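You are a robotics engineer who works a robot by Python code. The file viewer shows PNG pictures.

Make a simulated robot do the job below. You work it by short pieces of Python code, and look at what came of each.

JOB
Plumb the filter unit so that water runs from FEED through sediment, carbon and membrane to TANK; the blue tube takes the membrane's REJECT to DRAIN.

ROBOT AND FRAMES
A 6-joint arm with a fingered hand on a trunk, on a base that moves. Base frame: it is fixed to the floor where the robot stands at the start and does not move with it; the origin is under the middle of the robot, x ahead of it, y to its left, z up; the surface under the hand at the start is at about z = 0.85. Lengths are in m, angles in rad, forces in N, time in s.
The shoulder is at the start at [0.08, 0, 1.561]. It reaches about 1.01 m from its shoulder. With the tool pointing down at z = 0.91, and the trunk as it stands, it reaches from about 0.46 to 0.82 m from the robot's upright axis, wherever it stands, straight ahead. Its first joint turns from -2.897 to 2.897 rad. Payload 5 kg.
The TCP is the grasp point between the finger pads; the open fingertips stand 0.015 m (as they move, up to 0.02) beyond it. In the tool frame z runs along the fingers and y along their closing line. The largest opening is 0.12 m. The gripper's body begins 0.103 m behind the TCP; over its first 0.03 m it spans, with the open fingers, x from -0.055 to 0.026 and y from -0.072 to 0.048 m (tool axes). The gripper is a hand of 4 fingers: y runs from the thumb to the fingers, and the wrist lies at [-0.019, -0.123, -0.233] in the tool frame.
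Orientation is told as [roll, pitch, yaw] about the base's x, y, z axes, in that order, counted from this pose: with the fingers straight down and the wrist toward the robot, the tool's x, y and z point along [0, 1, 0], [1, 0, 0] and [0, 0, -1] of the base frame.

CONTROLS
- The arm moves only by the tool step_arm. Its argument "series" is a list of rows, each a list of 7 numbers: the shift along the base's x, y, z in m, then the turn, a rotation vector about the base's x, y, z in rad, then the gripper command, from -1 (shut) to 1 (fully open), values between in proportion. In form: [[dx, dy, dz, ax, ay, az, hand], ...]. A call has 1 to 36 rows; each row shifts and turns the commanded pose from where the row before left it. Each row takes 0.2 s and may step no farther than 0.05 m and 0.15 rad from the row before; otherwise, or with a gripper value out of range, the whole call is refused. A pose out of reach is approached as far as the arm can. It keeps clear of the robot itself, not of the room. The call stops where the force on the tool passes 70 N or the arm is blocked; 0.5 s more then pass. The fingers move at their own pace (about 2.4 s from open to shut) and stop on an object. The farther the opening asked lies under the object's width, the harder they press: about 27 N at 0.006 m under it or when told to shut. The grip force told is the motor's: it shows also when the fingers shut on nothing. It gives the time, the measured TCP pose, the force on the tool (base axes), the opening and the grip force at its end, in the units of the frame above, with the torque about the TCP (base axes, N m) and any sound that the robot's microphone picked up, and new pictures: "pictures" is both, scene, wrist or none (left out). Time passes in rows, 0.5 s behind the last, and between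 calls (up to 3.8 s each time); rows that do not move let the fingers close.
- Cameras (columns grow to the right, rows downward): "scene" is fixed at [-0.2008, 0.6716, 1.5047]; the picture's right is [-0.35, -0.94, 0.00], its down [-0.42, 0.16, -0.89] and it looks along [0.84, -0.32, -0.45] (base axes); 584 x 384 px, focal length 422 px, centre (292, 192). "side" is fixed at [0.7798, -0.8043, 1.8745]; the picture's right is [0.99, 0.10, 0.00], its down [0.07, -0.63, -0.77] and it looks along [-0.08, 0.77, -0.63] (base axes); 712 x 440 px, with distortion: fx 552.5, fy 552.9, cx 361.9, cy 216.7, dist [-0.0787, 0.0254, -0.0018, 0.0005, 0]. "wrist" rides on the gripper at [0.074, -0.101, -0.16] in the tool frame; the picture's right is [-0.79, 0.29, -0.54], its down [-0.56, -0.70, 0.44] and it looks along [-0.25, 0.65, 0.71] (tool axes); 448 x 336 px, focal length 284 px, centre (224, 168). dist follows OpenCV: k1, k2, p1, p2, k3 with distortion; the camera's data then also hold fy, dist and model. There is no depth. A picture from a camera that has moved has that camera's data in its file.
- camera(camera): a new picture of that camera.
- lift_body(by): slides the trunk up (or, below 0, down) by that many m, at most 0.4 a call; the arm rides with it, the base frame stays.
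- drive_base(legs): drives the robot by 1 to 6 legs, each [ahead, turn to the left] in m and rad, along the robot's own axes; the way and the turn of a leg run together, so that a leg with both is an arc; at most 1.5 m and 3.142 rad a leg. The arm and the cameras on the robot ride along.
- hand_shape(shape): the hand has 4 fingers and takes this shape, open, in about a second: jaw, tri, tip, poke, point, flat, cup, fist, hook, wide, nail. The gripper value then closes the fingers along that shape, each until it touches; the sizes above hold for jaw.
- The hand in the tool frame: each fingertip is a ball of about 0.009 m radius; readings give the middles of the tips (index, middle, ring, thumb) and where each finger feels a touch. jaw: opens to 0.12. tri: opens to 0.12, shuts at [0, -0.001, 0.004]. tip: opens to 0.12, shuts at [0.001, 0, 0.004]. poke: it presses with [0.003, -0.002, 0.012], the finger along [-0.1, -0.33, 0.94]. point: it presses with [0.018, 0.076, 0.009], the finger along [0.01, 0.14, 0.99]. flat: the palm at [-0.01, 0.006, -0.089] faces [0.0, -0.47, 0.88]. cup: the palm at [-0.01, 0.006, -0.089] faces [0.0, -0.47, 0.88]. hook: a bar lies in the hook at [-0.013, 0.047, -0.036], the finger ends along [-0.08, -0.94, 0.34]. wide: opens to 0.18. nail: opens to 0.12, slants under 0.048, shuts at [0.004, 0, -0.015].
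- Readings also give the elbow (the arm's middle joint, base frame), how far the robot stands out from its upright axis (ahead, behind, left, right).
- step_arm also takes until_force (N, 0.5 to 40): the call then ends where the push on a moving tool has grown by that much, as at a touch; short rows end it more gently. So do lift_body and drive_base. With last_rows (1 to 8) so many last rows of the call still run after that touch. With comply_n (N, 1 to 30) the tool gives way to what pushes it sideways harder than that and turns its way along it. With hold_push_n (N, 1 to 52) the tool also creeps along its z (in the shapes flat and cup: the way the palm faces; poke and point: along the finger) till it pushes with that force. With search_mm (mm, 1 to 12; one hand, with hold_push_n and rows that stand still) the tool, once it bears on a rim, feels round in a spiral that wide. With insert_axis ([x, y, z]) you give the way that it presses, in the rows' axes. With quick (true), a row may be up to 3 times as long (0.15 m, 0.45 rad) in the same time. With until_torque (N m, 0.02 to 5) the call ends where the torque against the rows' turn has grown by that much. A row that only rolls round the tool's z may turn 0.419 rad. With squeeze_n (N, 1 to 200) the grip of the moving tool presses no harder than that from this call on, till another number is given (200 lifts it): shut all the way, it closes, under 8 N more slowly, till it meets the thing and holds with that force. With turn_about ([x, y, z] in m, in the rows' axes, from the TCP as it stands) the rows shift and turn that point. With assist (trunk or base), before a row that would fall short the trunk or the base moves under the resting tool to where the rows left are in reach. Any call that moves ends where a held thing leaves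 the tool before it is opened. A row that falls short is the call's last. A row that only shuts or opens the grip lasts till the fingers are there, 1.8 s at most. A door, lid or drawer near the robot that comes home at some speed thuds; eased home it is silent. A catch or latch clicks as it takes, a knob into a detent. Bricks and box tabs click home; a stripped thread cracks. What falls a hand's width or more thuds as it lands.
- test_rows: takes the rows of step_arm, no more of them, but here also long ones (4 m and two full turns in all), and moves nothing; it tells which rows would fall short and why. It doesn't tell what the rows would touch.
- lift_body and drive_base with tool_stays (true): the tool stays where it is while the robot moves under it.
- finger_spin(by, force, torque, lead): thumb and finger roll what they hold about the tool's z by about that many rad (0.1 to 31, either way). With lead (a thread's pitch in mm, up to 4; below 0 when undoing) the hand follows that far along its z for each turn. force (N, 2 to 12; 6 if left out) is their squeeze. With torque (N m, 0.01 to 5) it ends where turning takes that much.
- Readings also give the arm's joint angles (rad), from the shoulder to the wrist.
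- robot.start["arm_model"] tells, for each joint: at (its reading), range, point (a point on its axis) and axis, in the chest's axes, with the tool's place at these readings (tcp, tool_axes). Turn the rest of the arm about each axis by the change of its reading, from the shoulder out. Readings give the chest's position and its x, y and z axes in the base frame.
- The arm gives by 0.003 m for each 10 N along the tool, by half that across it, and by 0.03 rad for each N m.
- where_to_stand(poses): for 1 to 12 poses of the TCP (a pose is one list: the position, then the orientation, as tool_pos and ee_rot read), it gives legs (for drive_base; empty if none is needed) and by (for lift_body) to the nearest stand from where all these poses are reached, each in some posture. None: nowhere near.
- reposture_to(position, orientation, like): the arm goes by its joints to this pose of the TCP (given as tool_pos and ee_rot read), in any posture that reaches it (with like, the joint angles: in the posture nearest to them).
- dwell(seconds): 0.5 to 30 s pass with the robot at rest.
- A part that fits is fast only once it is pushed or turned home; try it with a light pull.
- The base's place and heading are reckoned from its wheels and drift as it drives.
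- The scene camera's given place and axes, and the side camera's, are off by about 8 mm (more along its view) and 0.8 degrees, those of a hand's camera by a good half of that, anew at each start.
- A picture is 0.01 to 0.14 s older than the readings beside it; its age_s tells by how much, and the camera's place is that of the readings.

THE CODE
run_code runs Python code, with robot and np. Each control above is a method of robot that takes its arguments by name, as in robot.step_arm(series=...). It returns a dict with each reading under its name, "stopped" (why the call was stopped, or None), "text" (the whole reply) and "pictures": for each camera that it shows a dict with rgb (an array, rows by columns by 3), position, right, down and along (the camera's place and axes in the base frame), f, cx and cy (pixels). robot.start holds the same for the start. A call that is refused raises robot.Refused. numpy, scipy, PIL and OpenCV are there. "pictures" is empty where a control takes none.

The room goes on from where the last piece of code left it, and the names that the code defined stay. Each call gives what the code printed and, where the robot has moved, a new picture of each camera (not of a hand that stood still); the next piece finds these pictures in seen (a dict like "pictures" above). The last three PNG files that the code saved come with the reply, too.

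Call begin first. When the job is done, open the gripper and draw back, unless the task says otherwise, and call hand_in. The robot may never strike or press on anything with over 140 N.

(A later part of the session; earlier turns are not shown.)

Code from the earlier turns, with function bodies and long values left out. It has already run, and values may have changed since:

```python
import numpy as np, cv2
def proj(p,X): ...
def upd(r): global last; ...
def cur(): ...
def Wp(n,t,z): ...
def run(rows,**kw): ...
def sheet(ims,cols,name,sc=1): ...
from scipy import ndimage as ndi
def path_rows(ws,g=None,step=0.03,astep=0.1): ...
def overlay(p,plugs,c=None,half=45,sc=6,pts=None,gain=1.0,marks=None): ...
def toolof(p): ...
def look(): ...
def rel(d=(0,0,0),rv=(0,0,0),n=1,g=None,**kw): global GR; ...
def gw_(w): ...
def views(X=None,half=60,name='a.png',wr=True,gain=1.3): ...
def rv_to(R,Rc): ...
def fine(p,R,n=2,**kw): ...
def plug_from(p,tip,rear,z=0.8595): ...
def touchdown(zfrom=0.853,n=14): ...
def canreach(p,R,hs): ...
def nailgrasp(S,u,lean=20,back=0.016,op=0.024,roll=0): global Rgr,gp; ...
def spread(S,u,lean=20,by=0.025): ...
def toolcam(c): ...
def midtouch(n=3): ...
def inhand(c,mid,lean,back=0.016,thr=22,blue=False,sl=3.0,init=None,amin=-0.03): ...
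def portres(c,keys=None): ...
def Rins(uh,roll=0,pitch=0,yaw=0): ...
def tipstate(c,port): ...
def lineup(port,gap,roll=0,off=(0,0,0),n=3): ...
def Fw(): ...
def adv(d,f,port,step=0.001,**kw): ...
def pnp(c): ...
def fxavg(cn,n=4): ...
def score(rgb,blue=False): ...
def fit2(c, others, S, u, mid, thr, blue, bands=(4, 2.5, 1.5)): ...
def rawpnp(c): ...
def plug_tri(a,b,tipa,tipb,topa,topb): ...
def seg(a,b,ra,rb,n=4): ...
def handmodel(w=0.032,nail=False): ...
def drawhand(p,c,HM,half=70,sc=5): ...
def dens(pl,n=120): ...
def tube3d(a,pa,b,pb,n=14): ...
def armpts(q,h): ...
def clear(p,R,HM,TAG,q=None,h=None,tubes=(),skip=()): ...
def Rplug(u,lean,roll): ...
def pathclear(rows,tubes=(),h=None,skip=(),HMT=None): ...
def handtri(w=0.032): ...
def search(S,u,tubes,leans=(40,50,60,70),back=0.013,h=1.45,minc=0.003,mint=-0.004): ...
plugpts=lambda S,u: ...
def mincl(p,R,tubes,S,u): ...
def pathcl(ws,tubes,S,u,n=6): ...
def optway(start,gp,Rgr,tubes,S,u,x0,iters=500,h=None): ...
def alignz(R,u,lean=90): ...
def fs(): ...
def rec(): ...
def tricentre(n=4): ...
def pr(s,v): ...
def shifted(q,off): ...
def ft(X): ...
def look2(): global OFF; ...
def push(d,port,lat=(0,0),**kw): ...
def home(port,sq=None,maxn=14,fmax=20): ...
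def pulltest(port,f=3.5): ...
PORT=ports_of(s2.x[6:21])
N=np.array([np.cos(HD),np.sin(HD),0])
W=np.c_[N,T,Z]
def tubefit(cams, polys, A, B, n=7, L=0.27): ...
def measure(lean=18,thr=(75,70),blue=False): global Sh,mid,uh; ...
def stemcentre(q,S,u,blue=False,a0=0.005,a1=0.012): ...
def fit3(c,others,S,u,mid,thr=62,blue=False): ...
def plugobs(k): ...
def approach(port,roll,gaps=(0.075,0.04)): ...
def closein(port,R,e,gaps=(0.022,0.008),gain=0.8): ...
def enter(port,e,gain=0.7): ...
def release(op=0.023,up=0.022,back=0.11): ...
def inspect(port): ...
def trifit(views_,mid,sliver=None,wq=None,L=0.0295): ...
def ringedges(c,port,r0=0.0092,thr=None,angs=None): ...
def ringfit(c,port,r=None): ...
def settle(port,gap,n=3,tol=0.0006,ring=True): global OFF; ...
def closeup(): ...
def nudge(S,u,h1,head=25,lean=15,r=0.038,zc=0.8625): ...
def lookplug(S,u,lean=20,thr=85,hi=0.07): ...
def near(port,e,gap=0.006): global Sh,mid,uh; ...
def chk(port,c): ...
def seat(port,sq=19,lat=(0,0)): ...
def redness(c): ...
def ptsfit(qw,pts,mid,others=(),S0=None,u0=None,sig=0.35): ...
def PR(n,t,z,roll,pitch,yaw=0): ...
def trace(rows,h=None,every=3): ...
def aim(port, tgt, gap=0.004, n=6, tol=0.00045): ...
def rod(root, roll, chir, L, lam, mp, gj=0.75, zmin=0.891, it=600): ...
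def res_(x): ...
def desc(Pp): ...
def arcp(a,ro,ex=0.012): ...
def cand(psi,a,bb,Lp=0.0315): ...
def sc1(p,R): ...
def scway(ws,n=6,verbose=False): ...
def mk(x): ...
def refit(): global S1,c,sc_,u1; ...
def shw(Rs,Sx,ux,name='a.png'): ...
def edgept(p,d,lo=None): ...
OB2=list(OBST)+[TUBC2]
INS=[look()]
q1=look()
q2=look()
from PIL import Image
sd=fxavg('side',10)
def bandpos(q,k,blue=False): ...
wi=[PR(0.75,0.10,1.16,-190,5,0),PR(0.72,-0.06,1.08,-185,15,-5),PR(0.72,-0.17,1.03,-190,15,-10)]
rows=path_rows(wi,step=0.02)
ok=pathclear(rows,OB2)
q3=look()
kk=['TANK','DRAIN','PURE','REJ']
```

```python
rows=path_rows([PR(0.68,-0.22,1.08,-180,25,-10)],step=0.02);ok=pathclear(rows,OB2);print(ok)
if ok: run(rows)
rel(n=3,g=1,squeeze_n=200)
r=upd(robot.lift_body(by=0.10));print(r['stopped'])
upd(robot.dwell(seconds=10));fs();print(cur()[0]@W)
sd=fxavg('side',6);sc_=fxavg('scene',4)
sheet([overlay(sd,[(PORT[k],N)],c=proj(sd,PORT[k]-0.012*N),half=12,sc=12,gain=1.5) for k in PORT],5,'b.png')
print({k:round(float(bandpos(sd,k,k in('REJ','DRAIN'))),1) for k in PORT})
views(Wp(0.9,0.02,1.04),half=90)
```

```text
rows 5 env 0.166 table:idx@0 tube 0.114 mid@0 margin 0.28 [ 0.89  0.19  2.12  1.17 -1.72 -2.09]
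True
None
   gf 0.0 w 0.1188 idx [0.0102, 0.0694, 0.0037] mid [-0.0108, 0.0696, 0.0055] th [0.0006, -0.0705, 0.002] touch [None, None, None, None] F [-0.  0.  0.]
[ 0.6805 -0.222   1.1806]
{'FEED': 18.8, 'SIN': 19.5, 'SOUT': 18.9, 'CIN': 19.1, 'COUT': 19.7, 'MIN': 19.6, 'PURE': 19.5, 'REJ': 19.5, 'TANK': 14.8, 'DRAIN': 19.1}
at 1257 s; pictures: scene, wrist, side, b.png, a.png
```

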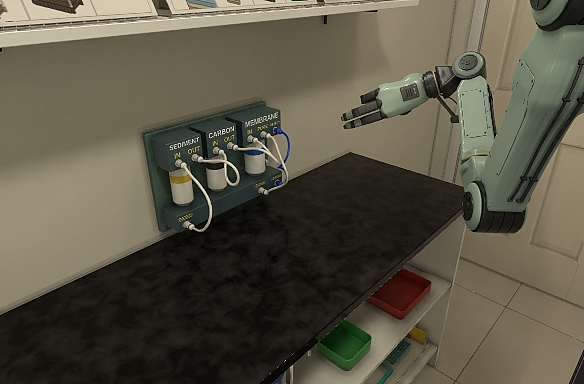

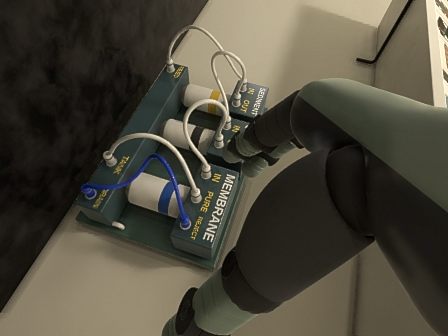

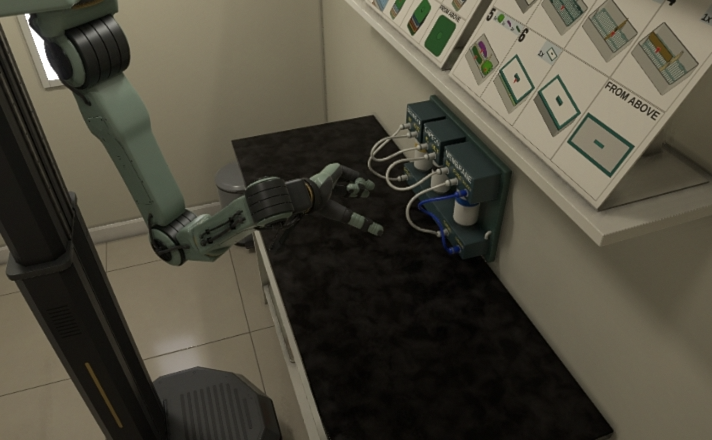

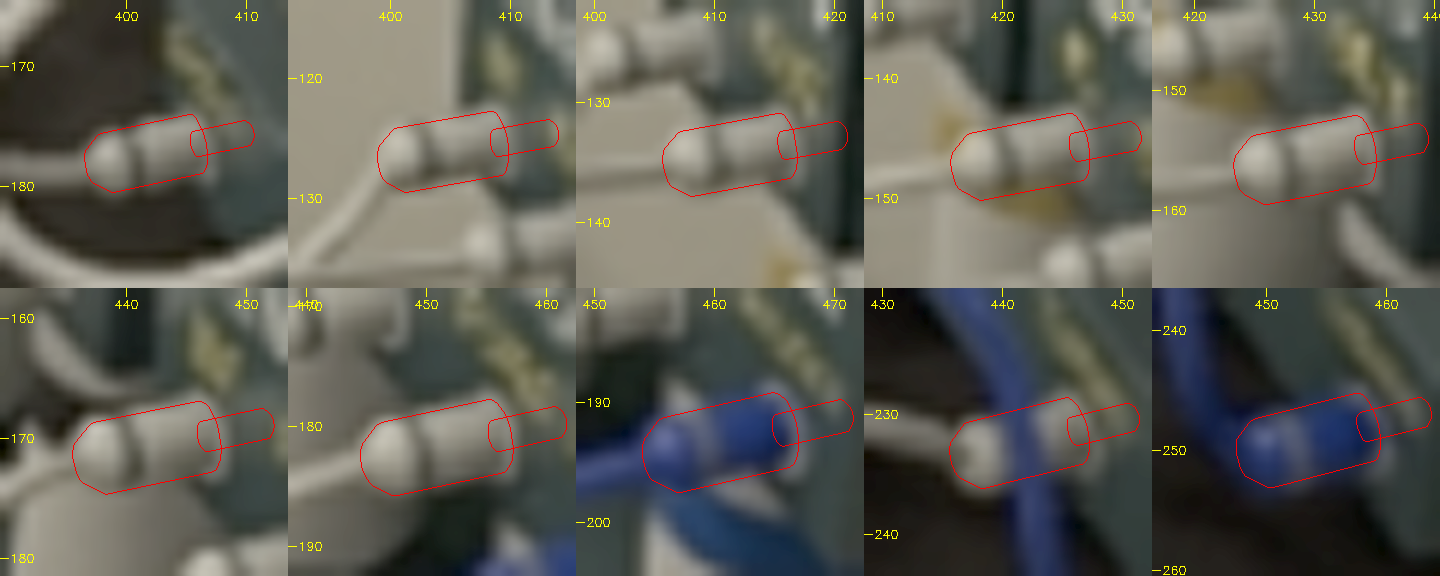

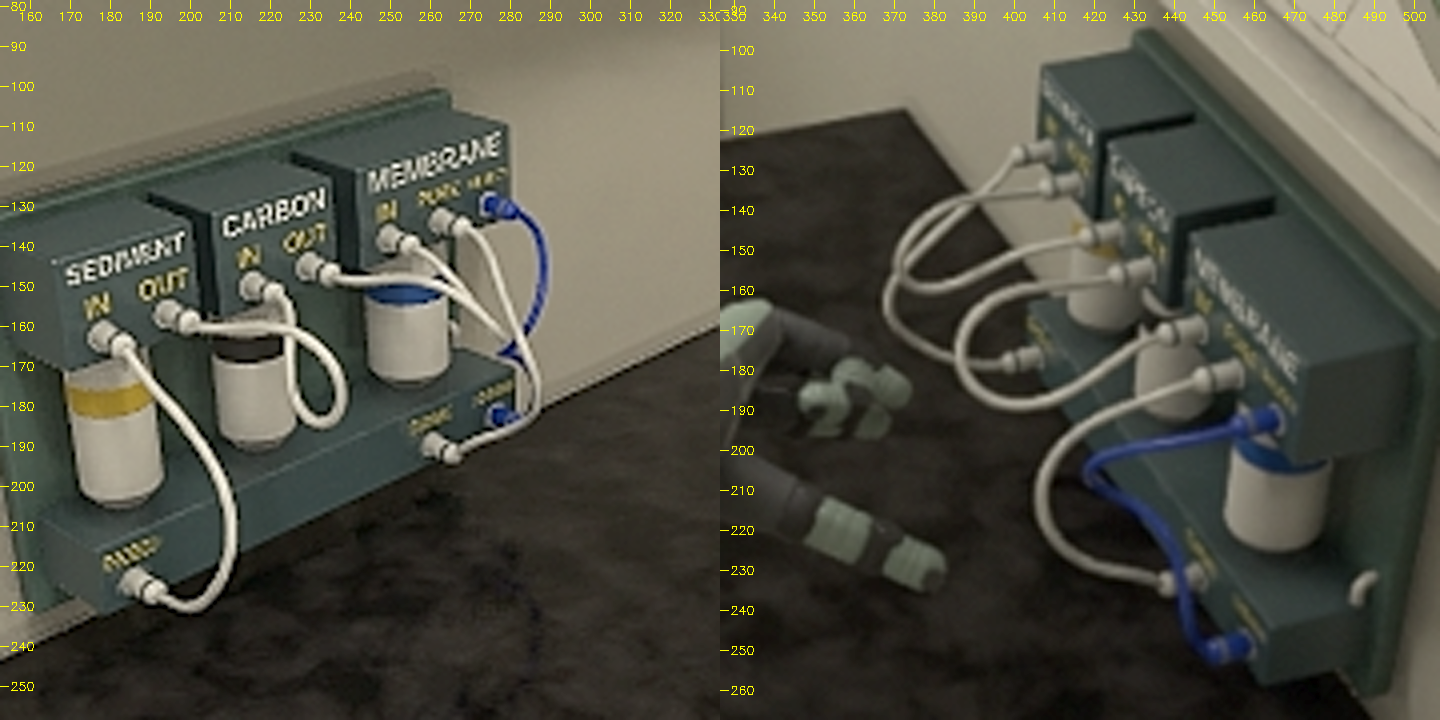

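Request:
hand_in()

```text
Handed in.
```

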